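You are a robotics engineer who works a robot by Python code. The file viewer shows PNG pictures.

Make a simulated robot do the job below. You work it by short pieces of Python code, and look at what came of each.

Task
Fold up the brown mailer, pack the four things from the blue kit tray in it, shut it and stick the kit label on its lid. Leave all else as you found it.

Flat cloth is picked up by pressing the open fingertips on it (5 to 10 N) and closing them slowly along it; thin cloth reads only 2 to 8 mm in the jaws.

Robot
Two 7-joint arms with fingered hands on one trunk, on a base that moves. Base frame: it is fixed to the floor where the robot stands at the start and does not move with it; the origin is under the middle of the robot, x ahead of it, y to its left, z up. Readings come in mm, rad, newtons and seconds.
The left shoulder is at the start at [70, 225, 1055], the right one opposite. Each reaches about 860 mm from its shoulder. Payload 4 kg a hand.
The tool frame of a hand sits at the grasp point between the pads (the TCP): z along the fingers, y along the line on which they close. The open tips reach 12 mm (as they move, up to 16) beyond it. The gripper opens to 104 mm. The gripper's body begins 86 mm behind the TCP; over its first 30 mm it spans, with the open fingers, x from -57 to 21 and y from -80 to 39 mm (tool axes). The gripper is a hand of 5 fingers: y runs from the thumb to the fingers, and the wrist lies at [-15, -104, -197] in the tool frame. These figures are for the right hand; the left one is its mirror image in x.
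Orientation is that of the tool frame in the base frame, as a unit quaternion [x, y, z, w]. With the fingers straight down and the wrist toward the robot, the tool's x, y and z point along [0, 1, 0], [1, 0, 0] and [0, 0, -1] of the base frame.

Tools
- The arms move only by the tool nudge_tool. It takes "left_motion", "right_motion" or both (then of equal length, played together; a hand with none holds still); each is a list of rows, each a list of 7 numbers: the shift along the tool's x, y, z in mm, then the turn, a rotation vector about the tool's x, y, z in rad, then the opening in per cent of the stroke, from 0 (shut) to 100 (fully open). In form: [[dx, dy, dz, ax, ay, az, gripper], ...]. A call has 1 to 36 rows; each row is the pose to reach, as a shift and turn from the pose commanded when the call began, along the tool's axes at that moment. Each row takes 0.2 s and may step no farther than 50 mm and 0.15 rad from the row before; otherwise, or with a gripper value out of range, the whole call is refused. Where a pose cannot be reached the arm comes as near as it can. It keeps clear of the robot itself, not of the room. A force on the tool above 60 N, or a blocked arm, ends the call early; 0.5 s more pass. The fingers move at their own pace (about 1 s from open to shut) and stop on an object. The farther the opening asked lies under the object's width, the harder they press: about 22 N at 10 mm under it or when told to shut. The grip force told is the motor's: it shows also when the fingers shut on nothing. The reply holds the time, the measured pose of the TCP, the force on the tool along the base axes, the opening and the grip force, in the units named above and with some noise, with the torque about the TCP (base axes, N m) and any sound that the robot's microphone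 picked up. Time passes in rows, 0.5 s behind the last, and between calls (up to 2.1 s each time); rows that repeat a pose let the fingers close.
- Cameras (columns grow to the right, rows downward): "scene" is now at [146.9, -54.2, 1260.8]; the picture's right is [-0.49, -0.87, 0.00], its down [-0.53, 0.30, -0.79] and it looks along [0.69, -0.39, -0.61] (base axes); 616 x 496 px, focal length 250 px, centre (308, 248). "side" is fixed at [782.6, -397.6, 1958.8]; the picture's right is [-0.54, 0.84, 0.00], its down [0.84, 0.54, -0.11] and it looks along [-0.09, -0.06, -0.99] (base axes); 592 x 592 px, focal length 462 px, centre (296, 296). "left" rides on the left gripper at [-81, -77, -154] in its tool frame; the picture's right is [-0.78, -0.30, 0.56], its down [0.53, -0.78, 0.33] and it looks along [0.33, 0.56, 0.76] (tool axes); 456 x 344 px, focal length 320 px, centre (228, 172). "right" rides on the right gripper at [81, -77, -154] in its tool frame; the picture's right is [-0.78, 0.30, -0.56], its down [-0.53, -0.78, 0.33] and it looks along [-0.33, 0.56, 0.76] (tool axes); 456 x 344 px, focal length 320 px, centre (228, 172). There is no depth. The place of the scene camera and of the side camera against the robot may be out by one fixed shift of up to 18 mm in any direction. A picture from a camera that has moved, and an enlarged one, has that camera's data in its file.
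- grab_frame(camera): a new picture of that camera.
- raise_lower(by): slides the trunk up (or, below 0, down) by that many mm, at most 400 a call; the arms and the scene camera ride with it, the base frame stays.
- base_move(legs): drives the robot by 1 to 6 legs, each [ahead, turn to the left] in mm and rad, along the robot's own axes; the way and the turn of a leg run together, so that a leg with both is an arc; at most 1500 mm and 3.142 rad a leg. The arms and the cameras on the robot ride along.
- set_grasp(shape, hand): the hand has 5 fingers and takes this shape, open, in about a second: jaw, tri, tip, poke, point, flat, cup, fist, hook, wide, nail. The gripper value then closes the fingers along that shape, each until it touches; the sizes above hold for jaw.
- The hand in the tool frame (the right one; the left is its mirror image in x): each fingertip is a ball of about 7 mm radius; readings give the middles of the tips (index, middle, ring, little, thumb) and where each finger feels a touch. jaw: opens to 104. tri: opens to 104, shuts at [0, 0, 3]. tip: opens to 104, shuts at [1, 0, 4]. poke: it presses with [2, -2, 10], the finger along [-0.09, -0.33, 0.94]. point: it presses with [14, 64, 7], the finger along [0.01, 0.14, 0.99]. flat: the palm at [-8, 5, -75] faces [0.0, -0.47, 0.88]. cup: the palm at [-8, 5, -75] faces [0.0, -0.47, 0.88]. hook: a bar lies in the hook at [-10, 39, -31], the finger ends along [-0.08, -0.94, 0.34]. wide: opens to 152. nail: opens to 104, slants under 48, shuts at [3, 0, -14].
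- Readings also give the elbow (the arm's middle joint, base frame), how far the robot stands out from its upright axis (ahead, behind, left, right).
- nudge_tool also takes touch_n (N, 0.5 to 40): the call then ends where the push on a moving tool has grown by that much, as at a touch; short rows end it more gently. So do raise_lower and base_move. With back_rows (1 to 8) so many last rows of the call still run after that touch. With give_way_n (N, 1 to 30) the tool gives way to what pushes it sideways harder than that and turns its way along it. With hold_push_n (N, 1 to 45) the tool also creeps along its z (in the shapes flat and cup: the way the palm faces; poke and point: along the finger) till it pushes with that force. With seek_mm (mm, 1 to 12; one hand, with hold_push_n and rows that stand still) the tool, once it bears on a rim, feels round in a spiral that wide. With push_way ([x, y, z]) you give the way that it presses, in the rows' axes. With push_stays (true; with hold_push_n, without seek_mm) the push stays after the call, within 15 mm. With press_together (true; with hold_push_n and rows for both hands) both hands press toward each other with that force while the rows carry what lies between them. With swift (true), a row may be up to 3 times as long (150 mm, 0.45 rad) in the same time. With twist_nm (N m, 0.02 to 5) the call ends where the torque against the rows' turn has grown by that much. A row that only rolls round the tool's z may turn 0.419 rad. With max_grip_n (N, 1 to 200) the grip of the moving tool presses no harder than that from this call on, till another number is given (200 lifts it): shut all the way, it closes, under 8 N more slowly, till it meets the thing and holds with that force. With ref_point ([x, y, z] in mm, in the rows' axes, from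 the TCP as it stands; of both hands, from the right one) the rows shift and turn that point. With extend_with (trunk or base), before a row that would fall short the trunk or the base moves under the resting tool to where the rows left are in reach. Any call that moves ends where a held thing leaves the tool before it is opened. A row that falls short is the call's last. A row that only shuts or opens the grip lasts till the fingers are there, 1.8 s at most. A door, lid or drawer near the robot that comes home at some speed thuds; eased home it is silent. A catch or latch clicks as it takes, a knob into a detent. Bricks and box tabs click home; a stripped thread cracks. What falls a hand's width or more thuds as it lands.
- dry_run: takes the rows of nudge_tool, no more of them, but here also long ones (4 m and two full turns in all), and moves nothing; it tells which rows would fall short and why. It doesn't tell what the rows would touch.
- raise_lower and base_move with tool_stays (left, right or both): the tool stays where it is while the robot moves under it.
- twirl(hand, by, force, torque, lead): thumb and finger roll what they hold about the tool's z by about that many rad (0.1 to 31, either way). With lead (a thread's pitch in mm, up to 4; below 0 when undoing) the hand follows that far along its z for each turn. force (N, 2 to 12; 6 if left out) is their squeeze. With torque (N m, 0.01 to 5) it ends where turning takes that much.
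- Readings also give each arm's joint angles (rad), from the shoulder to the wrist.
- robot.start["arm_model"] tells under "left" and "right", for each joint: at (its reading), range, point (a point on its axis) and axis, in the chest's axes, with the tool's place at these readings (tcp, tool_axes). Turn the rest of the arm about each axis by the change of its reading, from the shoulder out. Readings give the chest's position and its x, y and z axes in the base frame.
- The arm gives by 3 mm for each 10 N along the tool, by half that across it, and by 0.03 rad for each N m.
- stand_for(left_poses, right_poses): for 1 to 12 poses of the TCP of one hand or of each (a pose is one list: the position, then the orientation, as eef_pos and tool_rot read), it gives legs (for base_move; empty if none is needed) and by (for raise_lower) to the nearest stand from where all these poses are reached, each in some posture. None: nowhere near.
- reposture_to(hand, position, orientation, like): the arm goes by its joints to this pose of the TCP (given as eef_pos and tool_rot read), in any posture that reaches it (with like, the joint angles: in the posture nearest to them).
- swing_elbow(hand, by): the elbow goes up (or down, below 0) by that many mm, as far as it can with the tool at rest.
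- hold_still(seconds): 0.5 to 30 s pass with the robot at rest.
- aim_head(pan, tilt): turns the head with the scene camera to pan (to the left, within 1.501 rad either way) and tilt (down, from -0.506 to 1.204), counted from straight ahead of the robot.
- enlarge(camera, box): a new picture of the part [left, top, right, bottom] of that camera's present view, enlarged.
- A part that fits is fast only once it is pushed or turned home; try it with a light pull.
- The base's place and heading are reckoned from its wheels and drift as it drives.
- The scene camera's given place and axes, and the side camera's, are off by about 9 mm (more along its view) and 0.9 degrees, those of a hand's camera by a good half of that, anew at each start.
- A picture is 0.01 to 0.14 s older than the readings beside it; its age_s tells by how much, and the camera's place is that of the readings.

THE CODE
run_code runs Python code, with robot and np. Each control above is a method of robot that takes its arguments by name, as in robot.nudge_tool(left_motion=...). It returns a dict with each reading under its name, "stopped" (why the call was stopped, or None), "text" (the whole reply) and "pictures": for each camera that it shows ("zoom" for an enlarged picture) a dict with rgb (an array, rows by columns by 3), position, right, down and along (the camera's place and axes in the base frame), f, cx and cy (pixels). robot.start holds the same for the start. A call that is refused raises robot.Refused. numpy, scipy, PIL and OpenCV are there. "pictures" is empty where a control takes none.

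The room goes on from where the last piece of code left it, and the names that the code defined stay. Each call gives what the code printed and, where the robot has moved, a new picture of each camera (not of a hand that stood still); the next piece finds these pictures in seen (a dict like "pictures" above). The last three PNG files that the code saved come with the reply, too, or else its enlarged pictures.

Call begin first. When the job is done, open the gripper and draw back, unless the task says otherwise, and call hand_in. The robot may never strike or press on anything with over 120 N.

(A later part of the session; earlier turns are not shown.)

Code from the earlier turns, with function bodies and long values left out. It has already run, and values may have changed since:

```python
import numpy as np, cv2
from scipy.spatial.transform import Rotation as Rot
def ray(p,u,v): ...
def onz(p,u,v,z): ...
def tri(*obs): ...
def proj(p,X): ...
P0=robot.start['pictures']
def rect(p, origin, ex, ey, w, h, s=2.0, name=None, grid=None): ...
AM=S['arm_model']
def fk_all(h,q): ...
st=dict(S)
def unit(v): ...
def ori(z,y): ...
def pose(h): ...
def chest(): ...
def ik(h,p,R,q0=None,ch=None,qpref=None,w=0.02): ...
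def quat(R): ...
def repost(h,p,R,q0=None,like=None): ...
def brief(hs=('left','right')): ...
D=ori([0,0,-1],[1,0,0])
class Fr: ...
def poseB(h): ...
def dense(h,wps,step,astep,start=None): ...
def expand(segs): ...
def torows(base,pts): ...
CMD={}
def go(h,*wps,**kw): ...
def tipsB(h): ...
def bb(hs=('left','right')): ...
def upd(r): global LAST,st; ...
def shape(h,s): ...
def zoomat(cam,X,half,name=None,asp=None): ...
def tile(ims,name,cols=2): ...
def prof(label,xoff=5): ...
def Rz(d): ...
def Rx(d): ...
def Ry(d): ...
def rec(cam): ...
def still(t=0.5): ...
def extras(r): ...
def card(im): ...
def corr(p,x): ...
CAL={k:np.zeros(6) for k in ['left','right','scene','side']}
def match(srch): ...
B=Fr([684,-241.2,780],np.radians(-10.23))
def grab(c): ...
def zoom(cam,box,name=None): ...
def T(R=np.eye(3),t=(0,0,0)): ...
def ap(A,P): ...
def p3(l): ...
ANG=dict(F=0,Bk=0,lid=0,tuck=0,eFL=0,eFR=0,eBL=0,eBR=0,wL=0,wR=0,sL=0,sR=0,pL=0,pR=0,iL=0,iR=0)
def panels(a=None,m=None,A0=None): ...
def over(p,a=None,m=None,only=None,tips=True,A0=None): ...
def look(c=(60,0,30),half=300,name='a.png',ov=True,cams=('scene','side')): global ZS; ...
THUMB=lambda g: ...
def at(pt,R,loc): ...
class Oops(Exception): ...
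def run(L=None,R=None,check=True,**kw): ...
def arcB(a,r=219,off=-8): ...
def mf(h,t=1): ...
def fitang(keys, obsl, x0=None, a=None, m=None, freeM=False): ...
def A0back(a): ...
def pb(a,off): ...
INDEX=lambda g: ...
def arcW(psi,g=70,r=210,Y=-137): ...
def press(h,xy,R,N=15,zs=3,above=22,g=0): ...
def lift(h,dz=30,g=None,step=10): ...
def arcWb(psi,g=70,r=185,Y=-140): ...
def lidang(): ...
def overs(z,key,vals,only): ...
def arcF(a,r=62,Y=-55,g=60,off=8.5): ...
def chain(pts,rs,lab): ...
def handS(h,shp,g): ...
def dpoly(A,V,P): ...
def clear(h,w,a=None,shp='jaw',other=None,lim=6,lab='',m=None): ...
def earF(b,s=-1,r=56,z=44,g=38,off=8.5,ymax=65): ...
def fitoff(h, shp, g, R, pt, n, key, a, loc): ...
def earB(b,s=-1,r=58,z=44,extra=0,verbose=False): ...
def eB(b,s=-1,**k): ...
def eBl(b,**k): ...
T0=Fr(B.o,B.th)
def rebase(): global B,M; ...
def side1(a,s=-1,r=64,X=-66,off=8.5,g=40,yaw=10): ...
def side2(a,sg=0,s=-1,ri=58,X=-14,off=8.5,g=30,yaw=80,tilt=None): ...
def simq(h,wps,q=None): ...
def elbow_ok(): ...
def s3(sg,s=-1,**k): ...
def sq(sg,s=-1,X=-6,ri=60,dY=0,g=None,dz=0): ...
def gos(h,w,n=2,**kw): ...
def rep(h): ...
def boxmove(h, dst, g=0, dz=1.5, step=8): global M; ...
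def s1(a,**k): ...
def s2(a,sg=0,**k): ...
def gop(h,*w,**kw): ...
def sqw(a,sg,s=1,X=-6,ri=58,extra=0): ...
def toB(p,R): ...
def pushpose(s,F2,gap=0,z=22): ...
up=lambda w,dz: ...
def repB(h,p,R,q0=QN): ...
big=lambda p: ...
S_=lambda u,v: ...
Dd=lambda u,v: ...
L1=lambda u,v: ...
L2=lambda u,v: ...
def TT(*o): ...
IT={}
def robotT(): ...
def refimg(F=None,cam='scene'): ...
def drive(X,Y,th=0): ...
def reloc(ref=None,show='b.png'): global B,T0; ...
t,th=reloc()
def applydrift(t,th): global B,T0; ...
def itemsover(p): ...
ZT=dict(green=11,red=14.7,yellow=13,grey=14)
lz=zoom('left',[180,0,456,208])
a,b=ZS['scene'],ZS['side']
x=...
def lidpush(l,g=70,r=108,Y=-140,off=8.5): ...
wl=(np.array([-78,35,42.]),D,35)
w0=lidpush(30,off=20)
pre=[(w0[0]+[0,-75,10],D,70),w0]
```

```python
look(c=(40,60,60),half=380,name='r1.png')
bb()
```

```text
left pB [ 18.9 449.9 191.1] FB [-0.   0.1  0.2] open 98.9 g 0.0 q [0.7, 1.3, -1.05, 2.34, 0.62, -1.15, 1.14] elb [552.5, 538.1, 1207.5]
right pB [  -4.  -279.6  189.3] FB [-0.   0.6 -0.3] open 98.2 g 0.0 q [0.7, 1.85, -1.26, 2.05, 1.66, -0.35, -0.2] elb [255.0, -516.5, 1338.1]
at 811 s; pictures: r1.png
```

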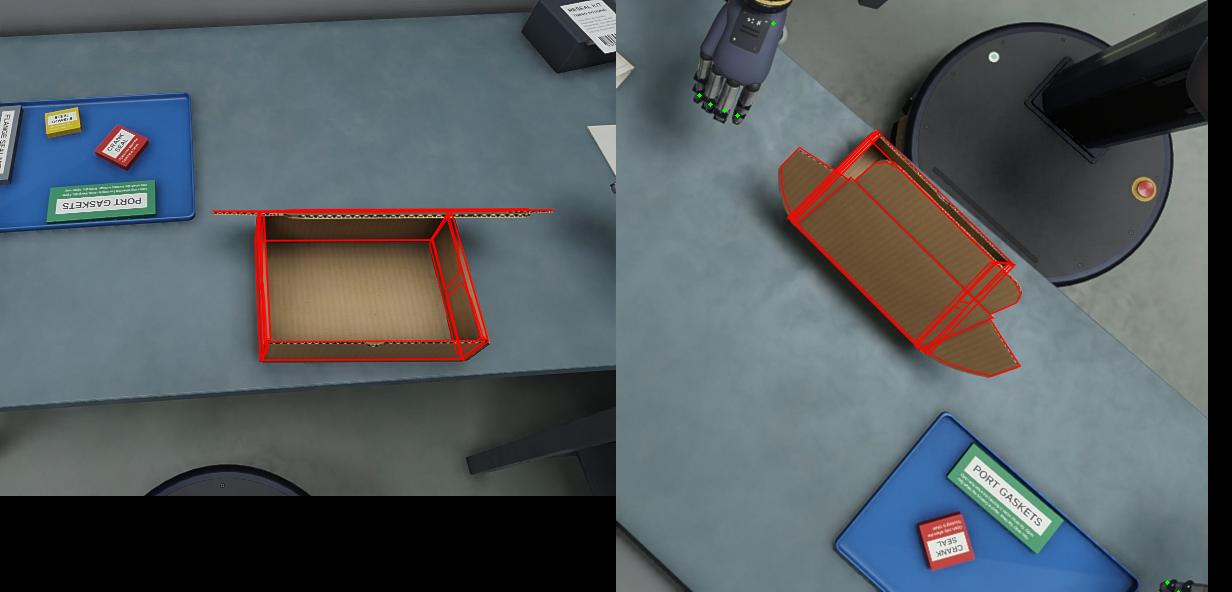

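```python
for h in('left','right'):
    q=np.array(st[h+'_joint angles']);t,Rq,pts,_=fk_all(h,q);cp,cR=chest()
    print(h,[B.l(cR@p+cp).round(0).tolist() for p in pts],AM[h]['range'])
for yaw,tilt,xy in((45,10,(-35,-65)),(60,10,(-35,-65)),(30,10,(-25,-65))):
    R=Rz(yaw)@Ry(-tilt)@D
    print('yaw',yaw)
    W=[([-60,-200,150],R,3),([-55,-75,110],R,3),([-45,xy[1],70],R,3),([xy[0],xy[1],30],R,3),([xy[0],xy[1],14],R,3)]
    for w in W: clear('right',(np.array(w[0],float),w[1],w[2]),lim=10,lab=str(w[0]))
    simq('right',W)
```

```text
left [[-338.0, 314.0, 496.0], [-341.0, 384.0, 496.0], [-329.0, 480.0, 476.0], [-281.0, 701.0, 423.0], [-209.0, 632.0, 407.0], [-86.0, 462.0, 388.0], [-53.0, 463.0, 345.0]] [[-1.15192, 2.96706], [-0.40143, 2.56563], [-2.56563, 2.56563], [0.03491, 2.51327], [-2.86234, 2.86234], [-2.00713, 2.00713], [-3.00197, 3.00197]]
right [[-324.0, 4.0, 496.0], [-321.0, -66.0, 496.0], [-335.0, -161.0, 517.0], [-349.0, -389.0, 557.0], [-265.0, -384.0, 501.0], [-96.0, -333.0, 386.0], [-65.0, -320.0, 342.0]] [[-1.15192, 2.96706], [-0.40143, 2.56563], [-2.56563, 2.56563], [0.03491, 2.51327], [-2.86234, 2.86234], [-2.00713, 2.00713], [-3.00197, 3.00197]]
yaw 45
[-60, -200, 150] 
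[-55, -75, 110] 
[-45, -65, 70] 
[-35, -65, 30] thumb-F 2
[-35, -65, 14] index-base 1; middle-base 1; ring-base 5; thumb-base -0; thumb-F -4; thumb-pR 9; thumb-iR 8; thumb-table 3
   q [1.28, 1.86, -1.98, 2.14, 2.25, -0.32, -1.25] err 0.0 elb [ 223.4 -510.7 1290.1] wr [ 471.8 -479.7 1106.2]
   q [1.62, 1.47, -2.56, 2.29, 2.85, 0.27, -1.79] err 1.5 elb [ 341.5 -536.6 1261.7] wr [ 500.9 -358.6 1063.2]
   q [1.18, 1.36, -2.17, 2.18, 2.71, 0.3, -1.65] err 0.0 elb [ 372.3 -533.6 1233. ] wr [ 514.8 -351.  1026. ]
   q [0.99, 1.27, -2.03, 2.05, 2.52, 0.3, -1.47] err 0.0 elb [ 390.5 -527.2 1205.6] wr [ 524.6 -353.1  986.1]
   q [0.9, 1.24, -1.97, 2.0, 2.45, 0.29, -1.41] err 0.0 elb [ 392.3 -524.  1193.2] wr [ 524.6 -353.1  970.1]
yaw 60
[-60, -200, 150] 
[-55, -75, 110] little-lid 7; little-tuck 7
[-45, -65, 70] 
[-35, -65, 30] thumb-F 9; thumb-pR 7; thumb-iR 6
[-35, -65, 14] index-base 1; middle-base 1; ring-base 5; thumb-base -0; thumb-F 3; thumb-eFR 6; thumb-sR 8; thumb-pR 2; thumb-iR 1; thumb-table 3
   q [1.22, 1.79, -1.88, 2.03, 2.43, -0.55, -1.56] err 0.0 elb [ 246.7 -519.6 1288.1] wr [ 498.  -504.5 1106.1]
   q [0.33, 1.5, -1.11, 2.2, 1.49, -0.23, -0.6] err 0.0 elb [ 319.2 -533.4 1239. ] wr [ 529.2 -383.4 1066.2]
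   q [0.19, 1.35, -0.99, 2.09, 1.4, -0.26, -0.59] err 0.0 elb [ 325.7 -525.3 1192.6] wr [ 541.1 -375.7 1026.2]
   q [0.11, 1.23, -0.91, 1.96, 1.5, -0.29, -0.78] err 0.0 elb [ 326.1 -512.3 1153.2] wr [ 550.9 -377.8  986.2]
   q [0.05, 1.18, -0.86, 1.91, 1.53, -0.31, -0.85] err 0.0 elb [ 322.5 -505.3 1137.8] wr [ 550.9 -377.8  970.2]
yaw 30
[-60, -200, 150] 
[-55, -75, 110] 
[-45, -65, 70] thumb-F 8; little-pR 9; little-iR 8
[-25, -65, 30] thumb-F 6; little-iR 6
[-25, -65, 14] index-base 1; middle-base 1; ring-base 5; thumb-base -0; thumb-F -0; little-iR 6; thumb-table 3
   q [0.13, 1.9, -1.13, 2.25, 1.81, 0.25, -0.52] err 0.0 elb [ 296.2 -520.  1364.8] wr [ 453.  -449.1 1106.1]
   q [0.96, 1.48, -1.92, 2.38, 2.85, 0.57, -1.69] err 0.1 elb [ 333.4 -534.8 1242.2] wr [ 483.9 -328.  1065.9]
   q [0.78, 1.35, -1.8, 2.26, 2.76, 0.59, -1.61] err 0.0 elb [ 358.3 -530.2 1209.1] wr [ 495.9 -320.3 1026.1]
   q [0.79, 1.25, -1.84, 2.1, 2.68, 0.56, -1.5] err 0.0 elb [ 383.7 -522.9 1185.5] wr [ 515.5 -324.5  986.1]
   q [0.74, 1.22, -1.81, 2.05, 2.63, 0.55, -1.47] err 0.0 elb [ 386.3 -519.3 1174.7] wr [ 515.5 -324.5  970.1]
at 811 s; pictures: none, as the robot has not moved
```

```python
RP=Rz(25)@Ry(-8)@D
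WP=[(np.array([-50,-190,150.]),Rz(30)@Ry(-15)@D,3),(np.array([-35,-60,105.]),Rz(30)@Ry(-18)@D,3),(np.array([-14,-55,80.]),Rz(28)@Ry(-14)@D,3),(np.array([-10,-55,35.]),RP,3),(np.array([-10,-55,15.]),RP,3)]
for w in WP: clear('right',w,lim=12,lab=str(w[0]))
go('right',*WP,dry=True)
def tuckgrip(l,th,slack=0,s=22,Y=65,g=8,off=0):
    A=panels({'lid':l,'tuck':th})['tuck'][0]
    phi=l+th+ANG['Bk']-90
    return (ap(A,[s,Y,off]),Ry(-(phi+slack))@D,g)
oth=('jaw',3,WP[-1][0],RP)
WL=[tuckgrip(30,0,-10,s=35,Y=230,g=60),tuckgrip(30,0,-5,s=25,Y=120,g=60),tuckgrip(30,0,0,g=60),tuckgrip(30,0,0)]
for w in WL: clear('left',w,other=oth,lim=10,lab=str(w[0].round()))
seq=[(8,10,10),(-10,30,18),(-30,60,20),(-45,82,20),(-57,100,20)]
for l,th,sl in seq:
    w=tuckgrip(l,th,sl);WL.append(w);clear('left',w,a={'lid':l,'tuck':th},other=oth,lim=10,lab=str((l,th,w[0].round())))
simq('left',WL)
go('left',*WL,dry=True)
```

```text
[ -50. -190.  150.] 
[-35. -60. 105.] little-lid 10; little-tuck 11
[-14. -55.  80.] little-lid 0; palm-lid 6; ring-lid 9; little-wR 11
[-10. -55.  35.] 
[-10. -55.  15.] index-base 2; middle-base 2; ring-base 6; thumb-base 1; thumb-table 4
  dry: every row is in reach
[ -6. 230. 240.] 
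[ -2. 120. 232.] 
[ -0.  65. 229.] 
[ -0.  65. 229.] index-tuck 3; little-tuck 3; middle-tuck 3; ring-tuck 3; thumb-tuck 2
(8, 10, array([ 59.,  65., 248.])) index-tuck 2; little-tuck 0; middle-tuck 2; ring-tuck 2; thumb-tuck 2
(-10, 30, array([105.,  65., 245.])) index-tuck 0; little-tuck -2; middle-tuck 3; ring-tuck 1; thumb-tuck 1
(-30, 60, array([150.,  65., 224.])) thumb-lid 10; index-tuck -1; little-tuck -2; middle-tuck 3; ring-tuck 1; thumb-tuck 1
(-45, 82, array([177.,  65., 198.])) thumb-lid 8; index-tuck -1; little-tuck -2; middle-tuck 3; ring-tuck 1; thumb-tuck 1
(-57, 100, array([195.,  65., 171.])) thumb-lid 5; index-tuck -1; little-tuck -2; middle-tuck 3; ring-tuck 1; thumb-tuck 1
   q [0.02, 0.04, -0.74, 2.49, -0.52, -1.64, 0.44] err 0.0 elb [446.5 235.1 945.9] wr [ 568.1   64.8 1175.5]
   q [0.08, -0.1, -1.03, 2.21, -0.8, -1.58, 0.65] err 0.0 elb [454.2 181.1 951.3] wr [ 536.9  -40.9 1152.1]
   q [0.13, -0.17, -1.16, 2.04, -0.91, -1.55, 0.8] err 0.0 elb [463.3 157.5 957.2] wr [ 515.4  -92.6 1133.8]
   q [0.13, -0.17, -1.16, 2.04, -0.91, -1.55, 0.8] err 0.0 elb [463.4 157.6 957.2] wr [ 515.4  -92.6 1133.8]
   q [0.4, -0.15, -1.1, 1.95, -0.66, -1.64, 0.85] err 0.0 elb [547.8 147.5 981.7] wr [ 577.4 -105.9 1158.8]
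   q [0.48, -0.08, -1.14, 1.84, -0.72, -1.48, 1.01] err 0.0 elb [575.8 167.7 989.2] wr [ 602.9 -111.4 1122.8]
   q [0.52, -0.02, -1.2, 1.65, -0.91, -1.29, 1.26] err 0.0 elb [588.9 183.3 993. ] wr [ 631.1 -117.5 1058. ]
   q [0.54, -0.02, -1.24, 1.46, -1.08, -1.19, 1.49] err 0.0 elb [594.  182.4 996.1] wr [ 653.5 -122.3 1005. ]
   q [0.55, -0.05, -1.28, 1.26, -1.25, -1.16, 1.72] err 0.0 elb [594.2 172.9 998.3] wr [ 668.6 -125.6  955.3]
  dry: left hand would fall short: row 4, 5, 6 (row 4: joint 4 at its end (1 is at the shoulder); short by 11.0 mm and 0.017 rad; another posture of the arm reaches the last pose; with extend_with the robot looks for a place from which the rows are in reach)
at 811 s; pictures: scene, side
```

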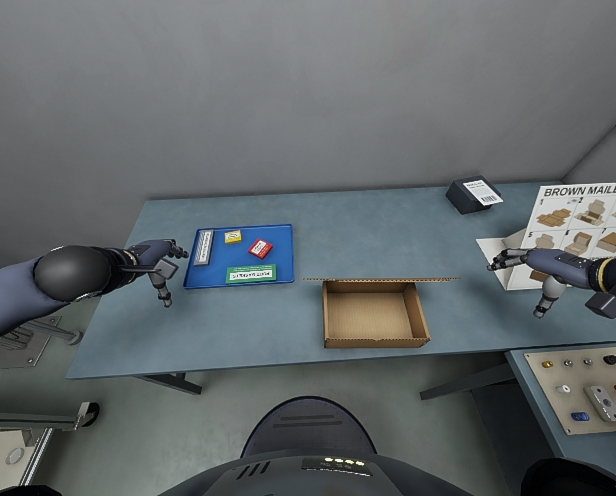

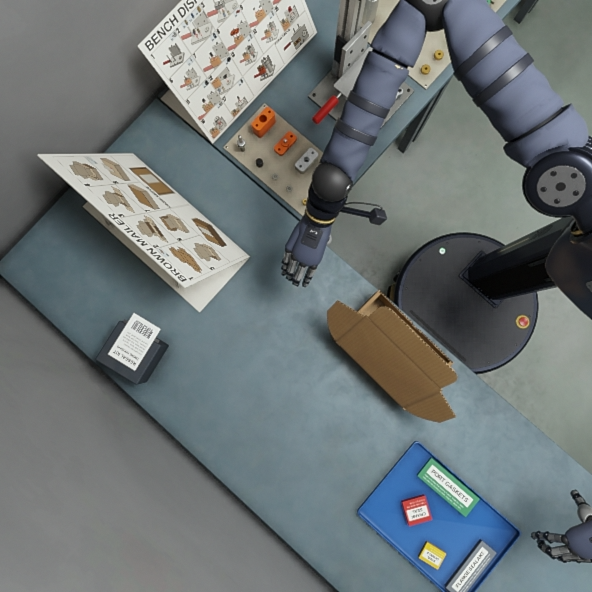

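```python
z=zoom('side',[30,140,260,320]);
z2=zoom('scene',[500,175,616,300]);
tile([np.ascontiguousarray(np.rot90(z['rgb'],2)),z2['rgb']],'card2.png')
WP=[(np.array([-50,-190,150.]),Rz(30)@Ry(-15)@D,3),(np.array([-38,-55,105.]),Rz(25)@Ry(-18)@D,3),(np.array([-25,-52,80.]),Rz(20)@Ry(-18)@D,3),(np.array([-14,-52,55.]),Rz(22)@Ry(-12)@D,3),(np.array([-10,-55,35.]),RP,3)]
for w in WP: clear('right',w,lim=14,lab=str(w[0]))
WL0=[(np.array([70,330,240.]),Ry(-5)@D,60),(np.array([60,200,255.]),Ry(-12)@D,60),tuckgrip(30,0,-8,s=32,Y=140,g=60),tuckgrip(30,0,-3,s=25,Y=100,g=60),tuckgrip(30,0,0,g=60)]
for w in WL0: clear('left',w,lim=14,lab=str(w[0].round()))
go('left',*WL0,dry=True)
```

```text
[ -50. -190.  150.] 
[-38. -55. 105.] 
[-25. -52.  80.] 
[-14. -52.  55.] little-lid 13
[-10. -55.  35.] little-lid 13
[ 70. 330. 240.] 
[ 60. 200. 255.] 
[ -5. 140. 238.] 
[ -2. 100. 232.] 
[ -0.  65. 229.] 
  dry: every row is in reach
at 811 s; pictures: scene, side, card2.png
```

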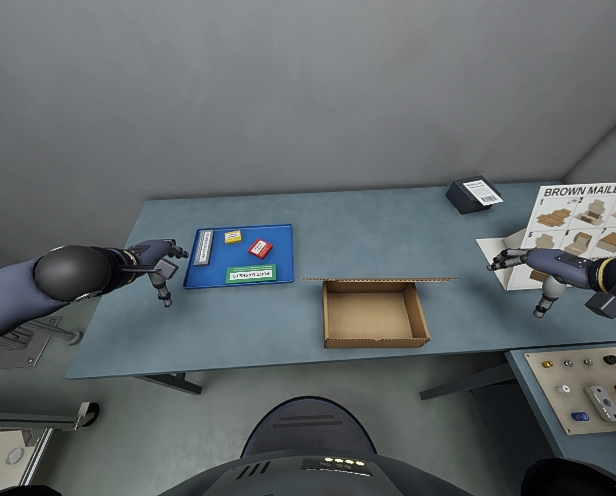

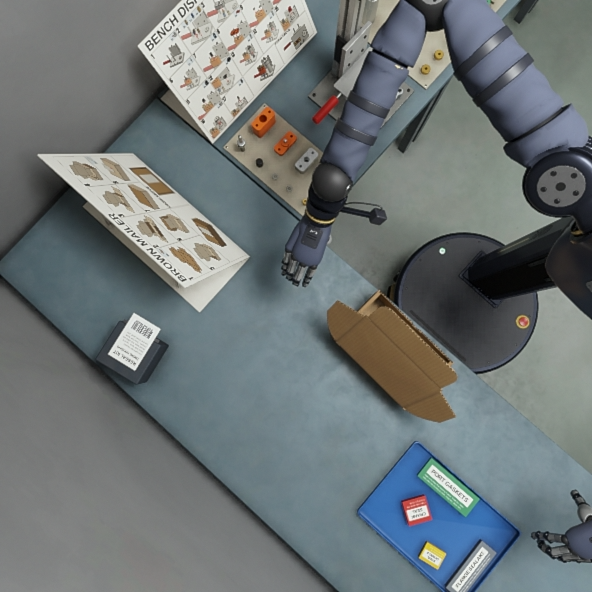

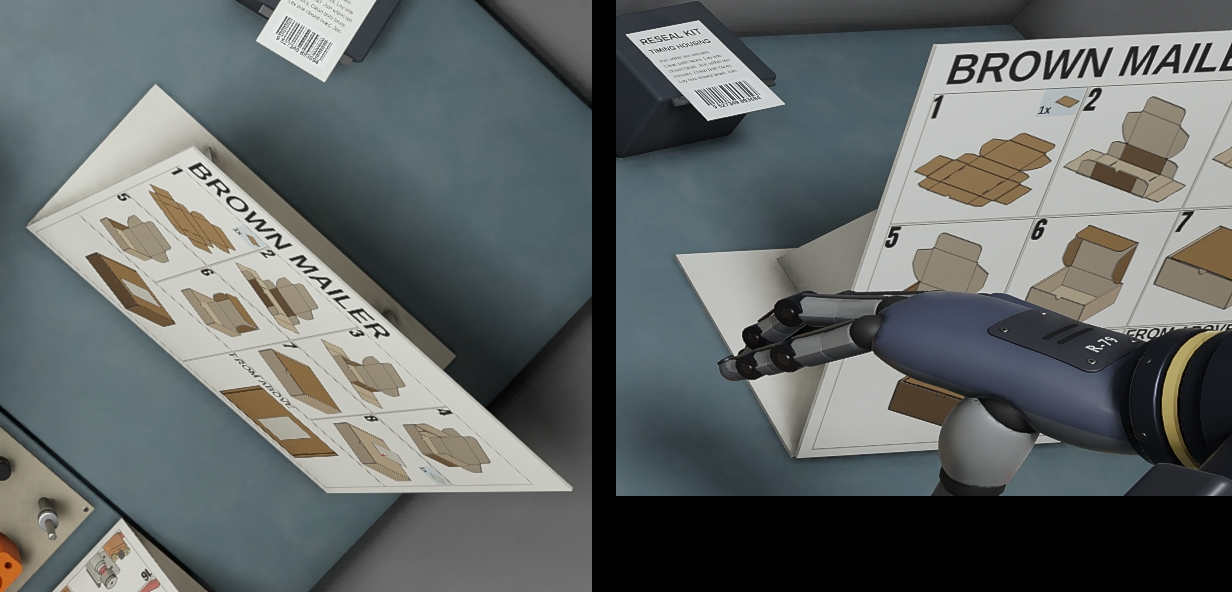

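```python
go('right',(np.array([-35,-280,170.]),Rz(25)@Ry(-8)@D,3),*WP[:3],step=25)
bb('right')
go('right',*WP[3:],step=12)
press('right',(-10,-55),RP,N=14,zs=3,above=22,g=3)
look(c=(40,30,80),half=330,name='r2.png')
```

```text
right pB [-24.8 -52.9  80.7] FB [ 0.1  0.4 -0.3] open 42.3 g 0.1 q [0.76, 1.28, -1.84, 2.27, 2.53, 0.84, -1.35] elb [372.6, -523.0, 1188.8]
  >> stopped in row 4 (right hand): the force on the tool changed by as much as was asked; the commanded pose now lies on the row's line, as far along as the tool got
right pB [-10.3 -54.6  11.4] FB [-0.7 -2.2 15.6] open 5.1 g 5.7 q [0.82, 1.14, -1.86, 2.04, 2.77, 0.67, -1.49] elb [411.1, -511.7, 1169.5]
    right_touch [[7.5, 7.2, 8.2], [-6.1, 2.6, 5.7], None, None, [2.8, -1.9, 7.2]]
at 820 s; pictures: scene, right, side, r2.png
```

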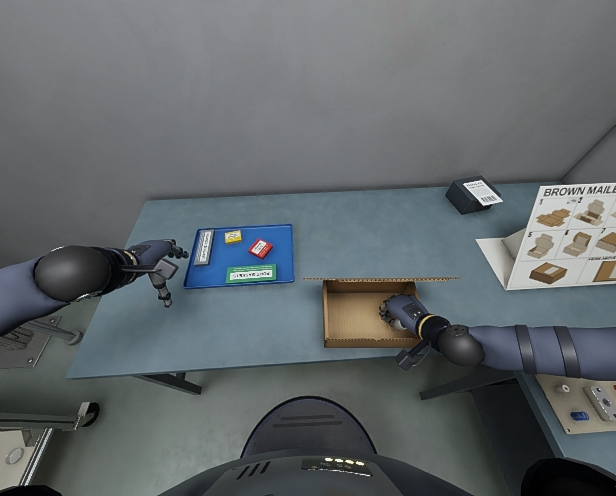

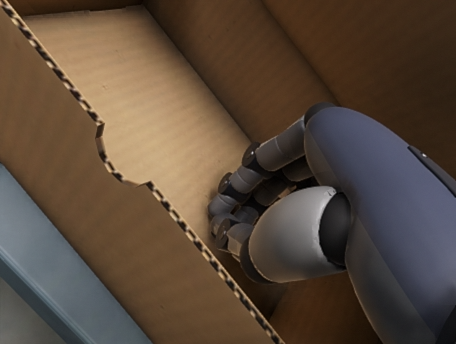

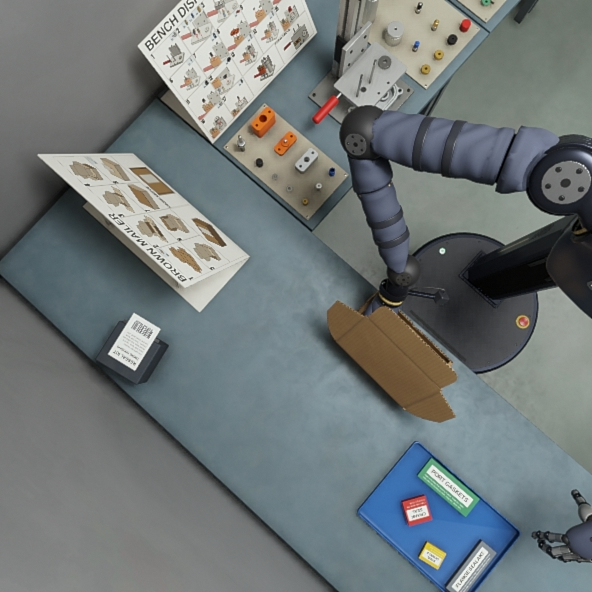

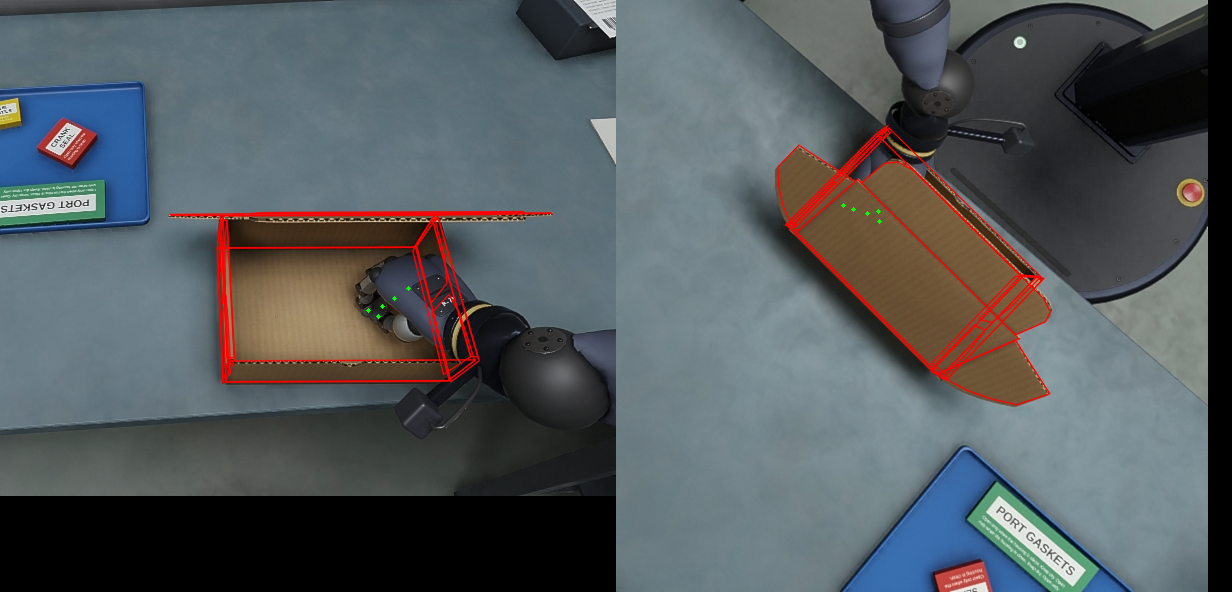

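```python
go('left',*WL0[:3],step=30)
bb('left')
look(c=(20,80,180),half=250,name='r3.png')
```

```text
left pB [ -4.5 139.1 237.7] FB [0.6 0.5 0.1] open 62.5 g 0.0 q [0.64, 0.15, -1.33, 2.26, -0.33, -1.97, 1.15] elb [632.2, 233.1, 1013.8]
at 824 s; pictures: scene, left, side, r3.png
```

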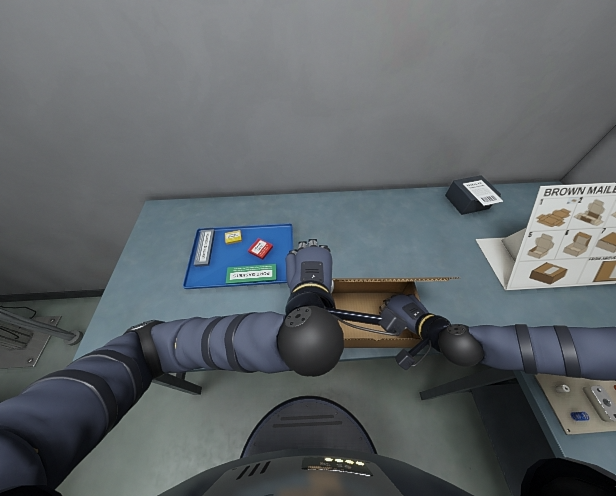

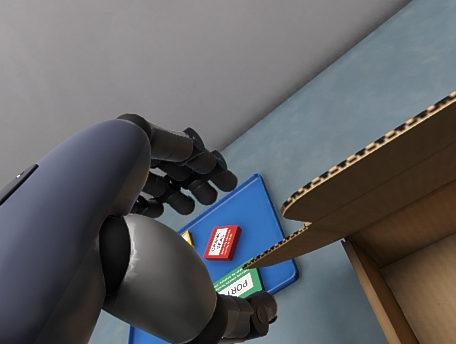

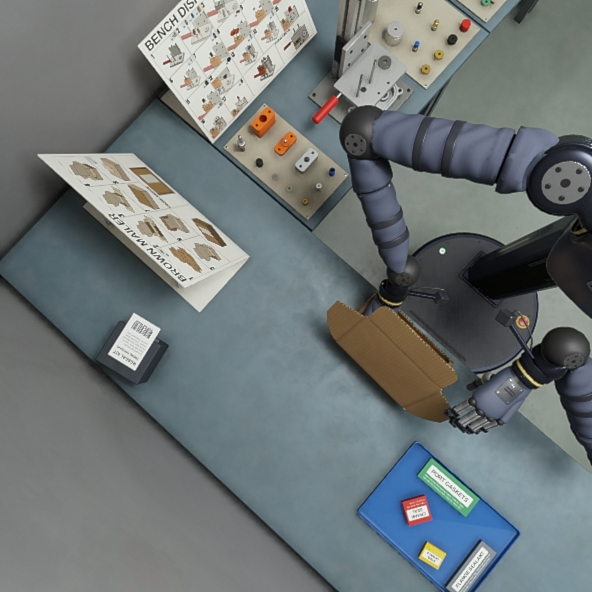

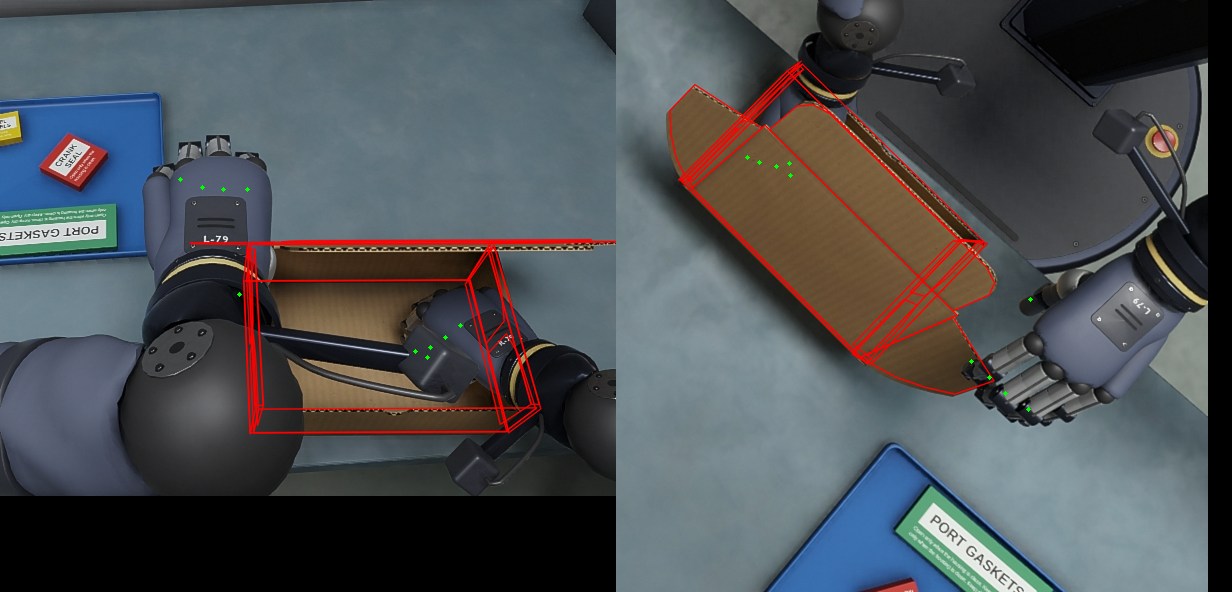

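```python
seq=[(8,10,10,21),(-10,30,18,19),(-30,60,20,16),(-45,82,20,14),(-57,100,20,13)]
WT=[tuckgrip(l,th,sl,s=s) for l,th,sl,s in seq]
go('left',*WL0[3:],tuckgrip(30,0,0),*WT,dry=True)
go('left',*WL0[3:],step=15)
gos('left',tuckgrip(30,0,0),n=3)
still(0.5);bb()
for w in WT[:3]:
    gop('left',w,step=10,astep=0.07,cmd=True);rep('left')
look(c=(80,60,150),half=250,name='r4.png',ov=False)
```

```text
dry: every row is in reach
left pB [  0.3  65.1 229. ] FB [-1.3  0.2  1.4] open 7.9 g 3.2 q [0.62, -0.04, -1.46, 2.03, -0.55, -1.9, 1.2] elb [609.7, 172.4, 1009.2]
    left_touch [[-5.8, 1.2, 3.0], None, [26.9, 0.2, 0.7], None, [-1.2, -2.4, 0.2]]
right pB [ -9.1 -54.7  11.8] FB [ 0.7  0.1 13.5] open 6.0 g 5.9 q [0.82, 1.14, -1.86, 2.04, 2.78, 0.67, -1.49] elb [410.8, -513.0, 1166.3]
    right_touch [[8.9, 7.7, 8.4], [-7.4, 5.2, 10.2], None, None, [3.1, -2.6, 8.0]]
  >> stopped in row 7 (left hand): the held thing left the tool; the commanded pose is now the measured one
[ 59.4  65.7 246.3] F [-0.8 -0.7 -0.7] T [-0.03, -0.01, -0.01] 7.9 0.2 [None, None, None, None, [-1.1, -6.1, 5.4]]
[105.6  64.  244.1] F [-1.8  0.2  4.4] T [-0.07, 0.29, 0.02] 7.6 0.0 [[-9.4, 22.2, -46.0], None, None, None, [-0.2, -8.2, 5.8]]
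[152.8  64.9 220.4] F [0.3 0.1 6.9] T [-0.06, 0.25, -0.02] 6.5 0.1 [[-9.2, 22.6, -48.2], None, None, None, [-0.1, -4.2, 6.2]]
at 833 s; pictures: scene, left, side, r4.png
```

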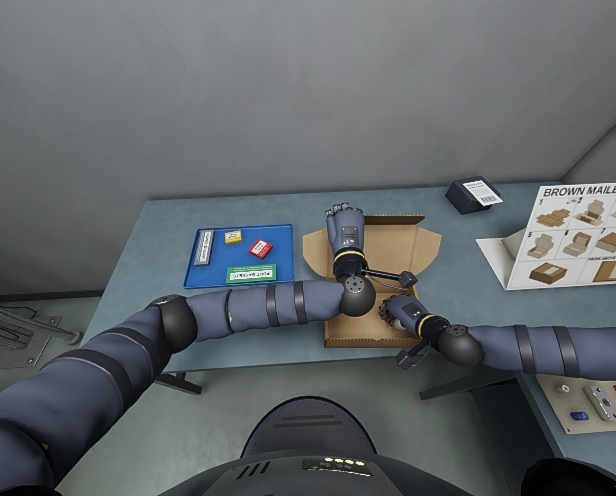

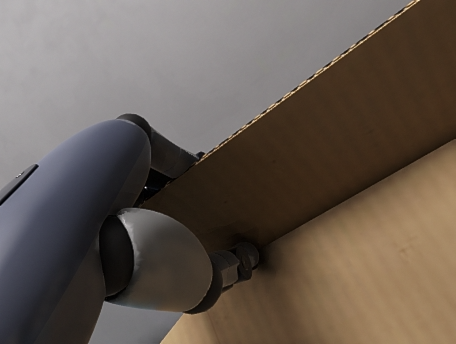

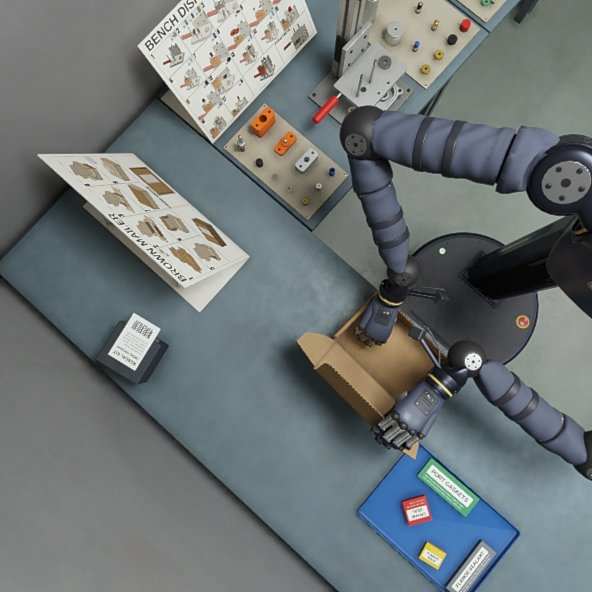

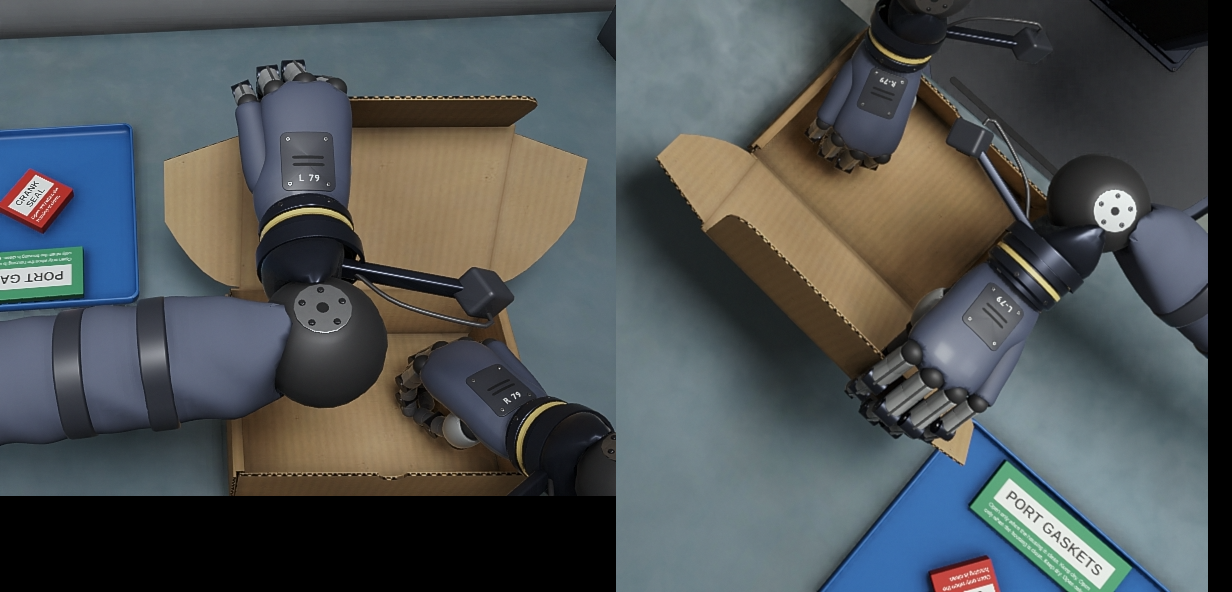

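```python
for w in WT[3:]:
    gop('left',w,step=10,astep=0.07,cmd=True);rep('left')
bb()
look(c=(100,20,120),half=250,name='r5.png',ov=False)
tile([over(z,a={'lid':-57,'tuck':95},only=['lid','tuck','wL','wR','F','Bk']) for z in ZS.values()],'r5b.png')
```

```text
[183.5  65.3 194.2] F [1.2 0.8 4.7] T [-0.03, 0.14, 0.0] 8.6 0.0 [[-9.3, 22.2, -49.0], None, None, None, None]
[201.5  65.7 165.4] F [ 0.2 -0.1  3.3] T [-0.01, 0.14, 0.0] 7.2 0.1 [[-8.8, 21.7, -44.8], None, None, None, [-2.0, -13.2, 11.6]]
left pB [201.5  65.7 165.4] FB [ 0.2 -0.1  3.3] open 7.2 g 0.1 q [0.76, -0.04, -1.58, 1.21, -0.98, -1.35, 1.85] elb [643.4, 166.9, 1035.5]
    left_touch [[-8.8, 21.7, -44.8], None, None, None, [-2.0, -13.2, 11.6]]
right pB [ -9.1 -54.6  11.8] FB [-0.2 -0.4 14.8] open 6.0 g 5.7 q [0.82, 1.14, -1.86, 2.04, 2.77, 0.67, -1.49] elb [410.8, -514.9, 1164.9]
    right_touch [[9.3, 7.8, 9.7], [-7.6, 4.1, 10.2], None, None, [2.9, -1.7, 8.8]]
at 836 s; pictures: scene, left, side, r5.png, r5b.png
```

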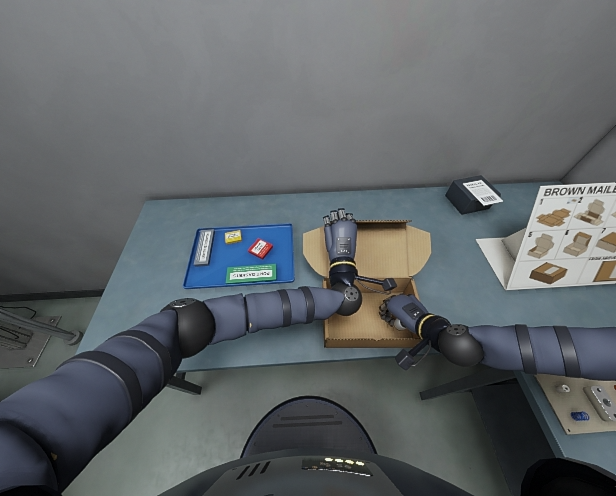

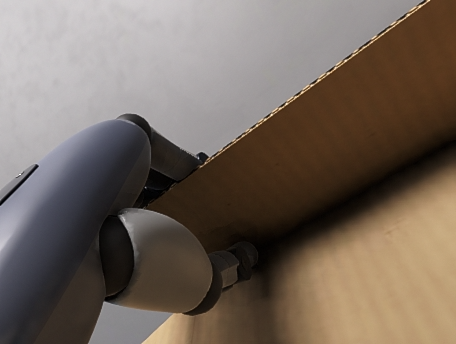

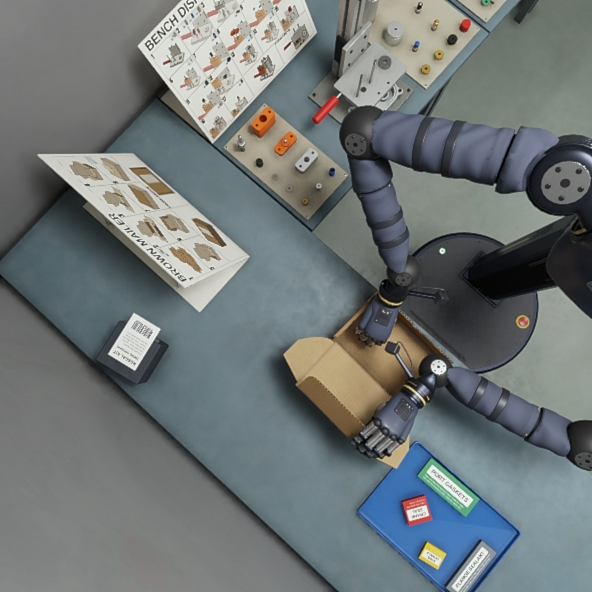

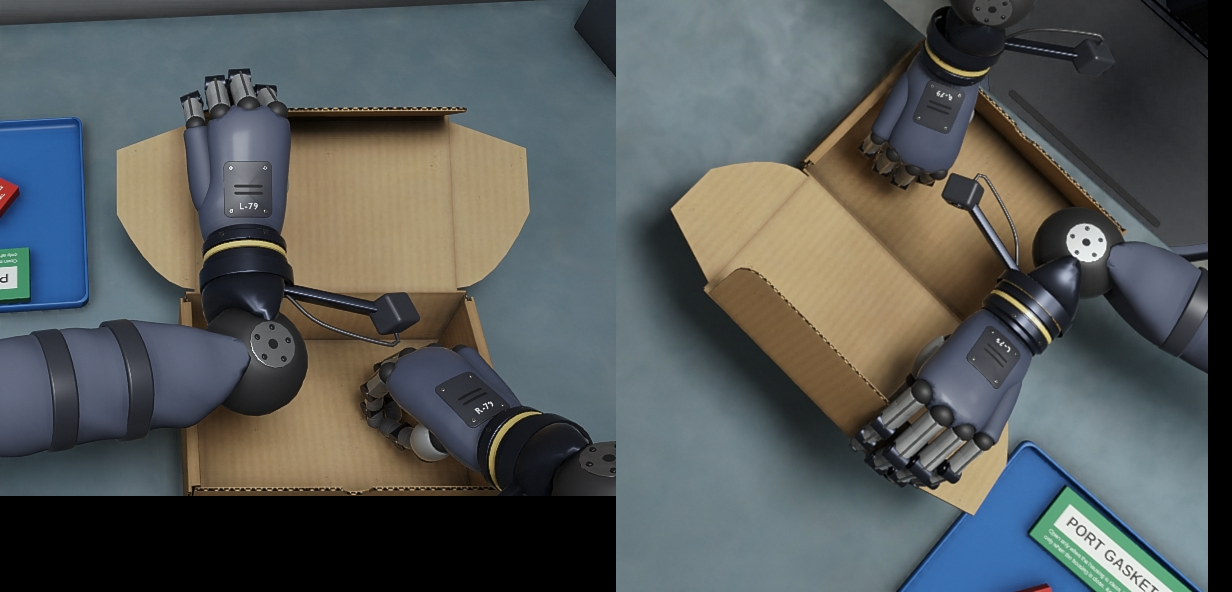

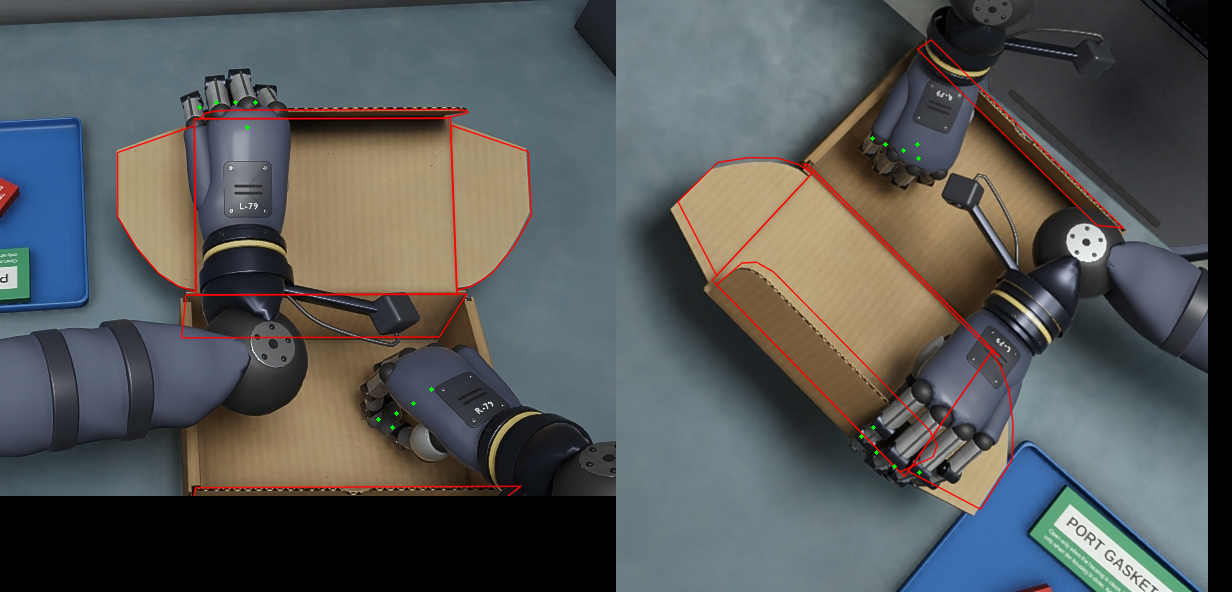

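```python
gop('left',tuckgrip(-45,80,14,s=16),tuckgrip(-28,60,4,s=21),step=10,astep=0.07);rep('left')
gos('left',tuckgrip(-26,58,2,s=24,g=45),n=4);rep('left')
gop('left',tuckgrip(-26,58,0,s=60,g=45),tuckgrip(-26,58,-5,s=100,Y=90,g=45),step=15);rep('left')
gop('left',(np.array([110,230,270.]),Ry(-20)@D,45),step=25)
bb()
look(c=(100,20,120),half=250,name='r6.png',ov=False)
tile([over(z,a={'lid':-22,'tuck':58},only=['lid','tuck','wL','wR','F','Bk']) for z in ZS.values()],'r6b.png')
```

```text
[143.4  64.2 224.1] F [ 0.5 -0.4  0.4] T [-0.03, 0.03, -0.01] 9.4 0.0 None
[140.7  65.9 230.8] F [ 1.  -0.4  0. ] T [-0.04, -0.02, -0.01] 45.7 0.1 None
[ 99.6  88.7 295.9] F [ 0.1 -0.9  0.8] T [0.0, -0.02, -0.02] 45.6 0.1 None
left pB [109.3 231.3 268.4] FB [ 0.7 -0.6 -0.4] open 45.6 g 0.1 q [0.74, 0.41, -1.0, 2.2, 0.02, -1.69, 1.02] elb [657.6, 317.9, 1054.6]
right pB [ -9.1 -54.5  11.7] FB [ 1.  -0.2 15. ] open 6.1 g 5.7 q [0.82, 1.14, -1.86, 2.04, 2.77, 0.67, -1.49] elb [410.4, -510.3, 1166.6]
    right_touch [[8.9, 7.3, 9.0], [-7.4, 4.0, 9.7], None, None, [2.6, -2.0, 8.2]]
at 843 s; pictures: scene, left, side, r6.png, r6b.png
```

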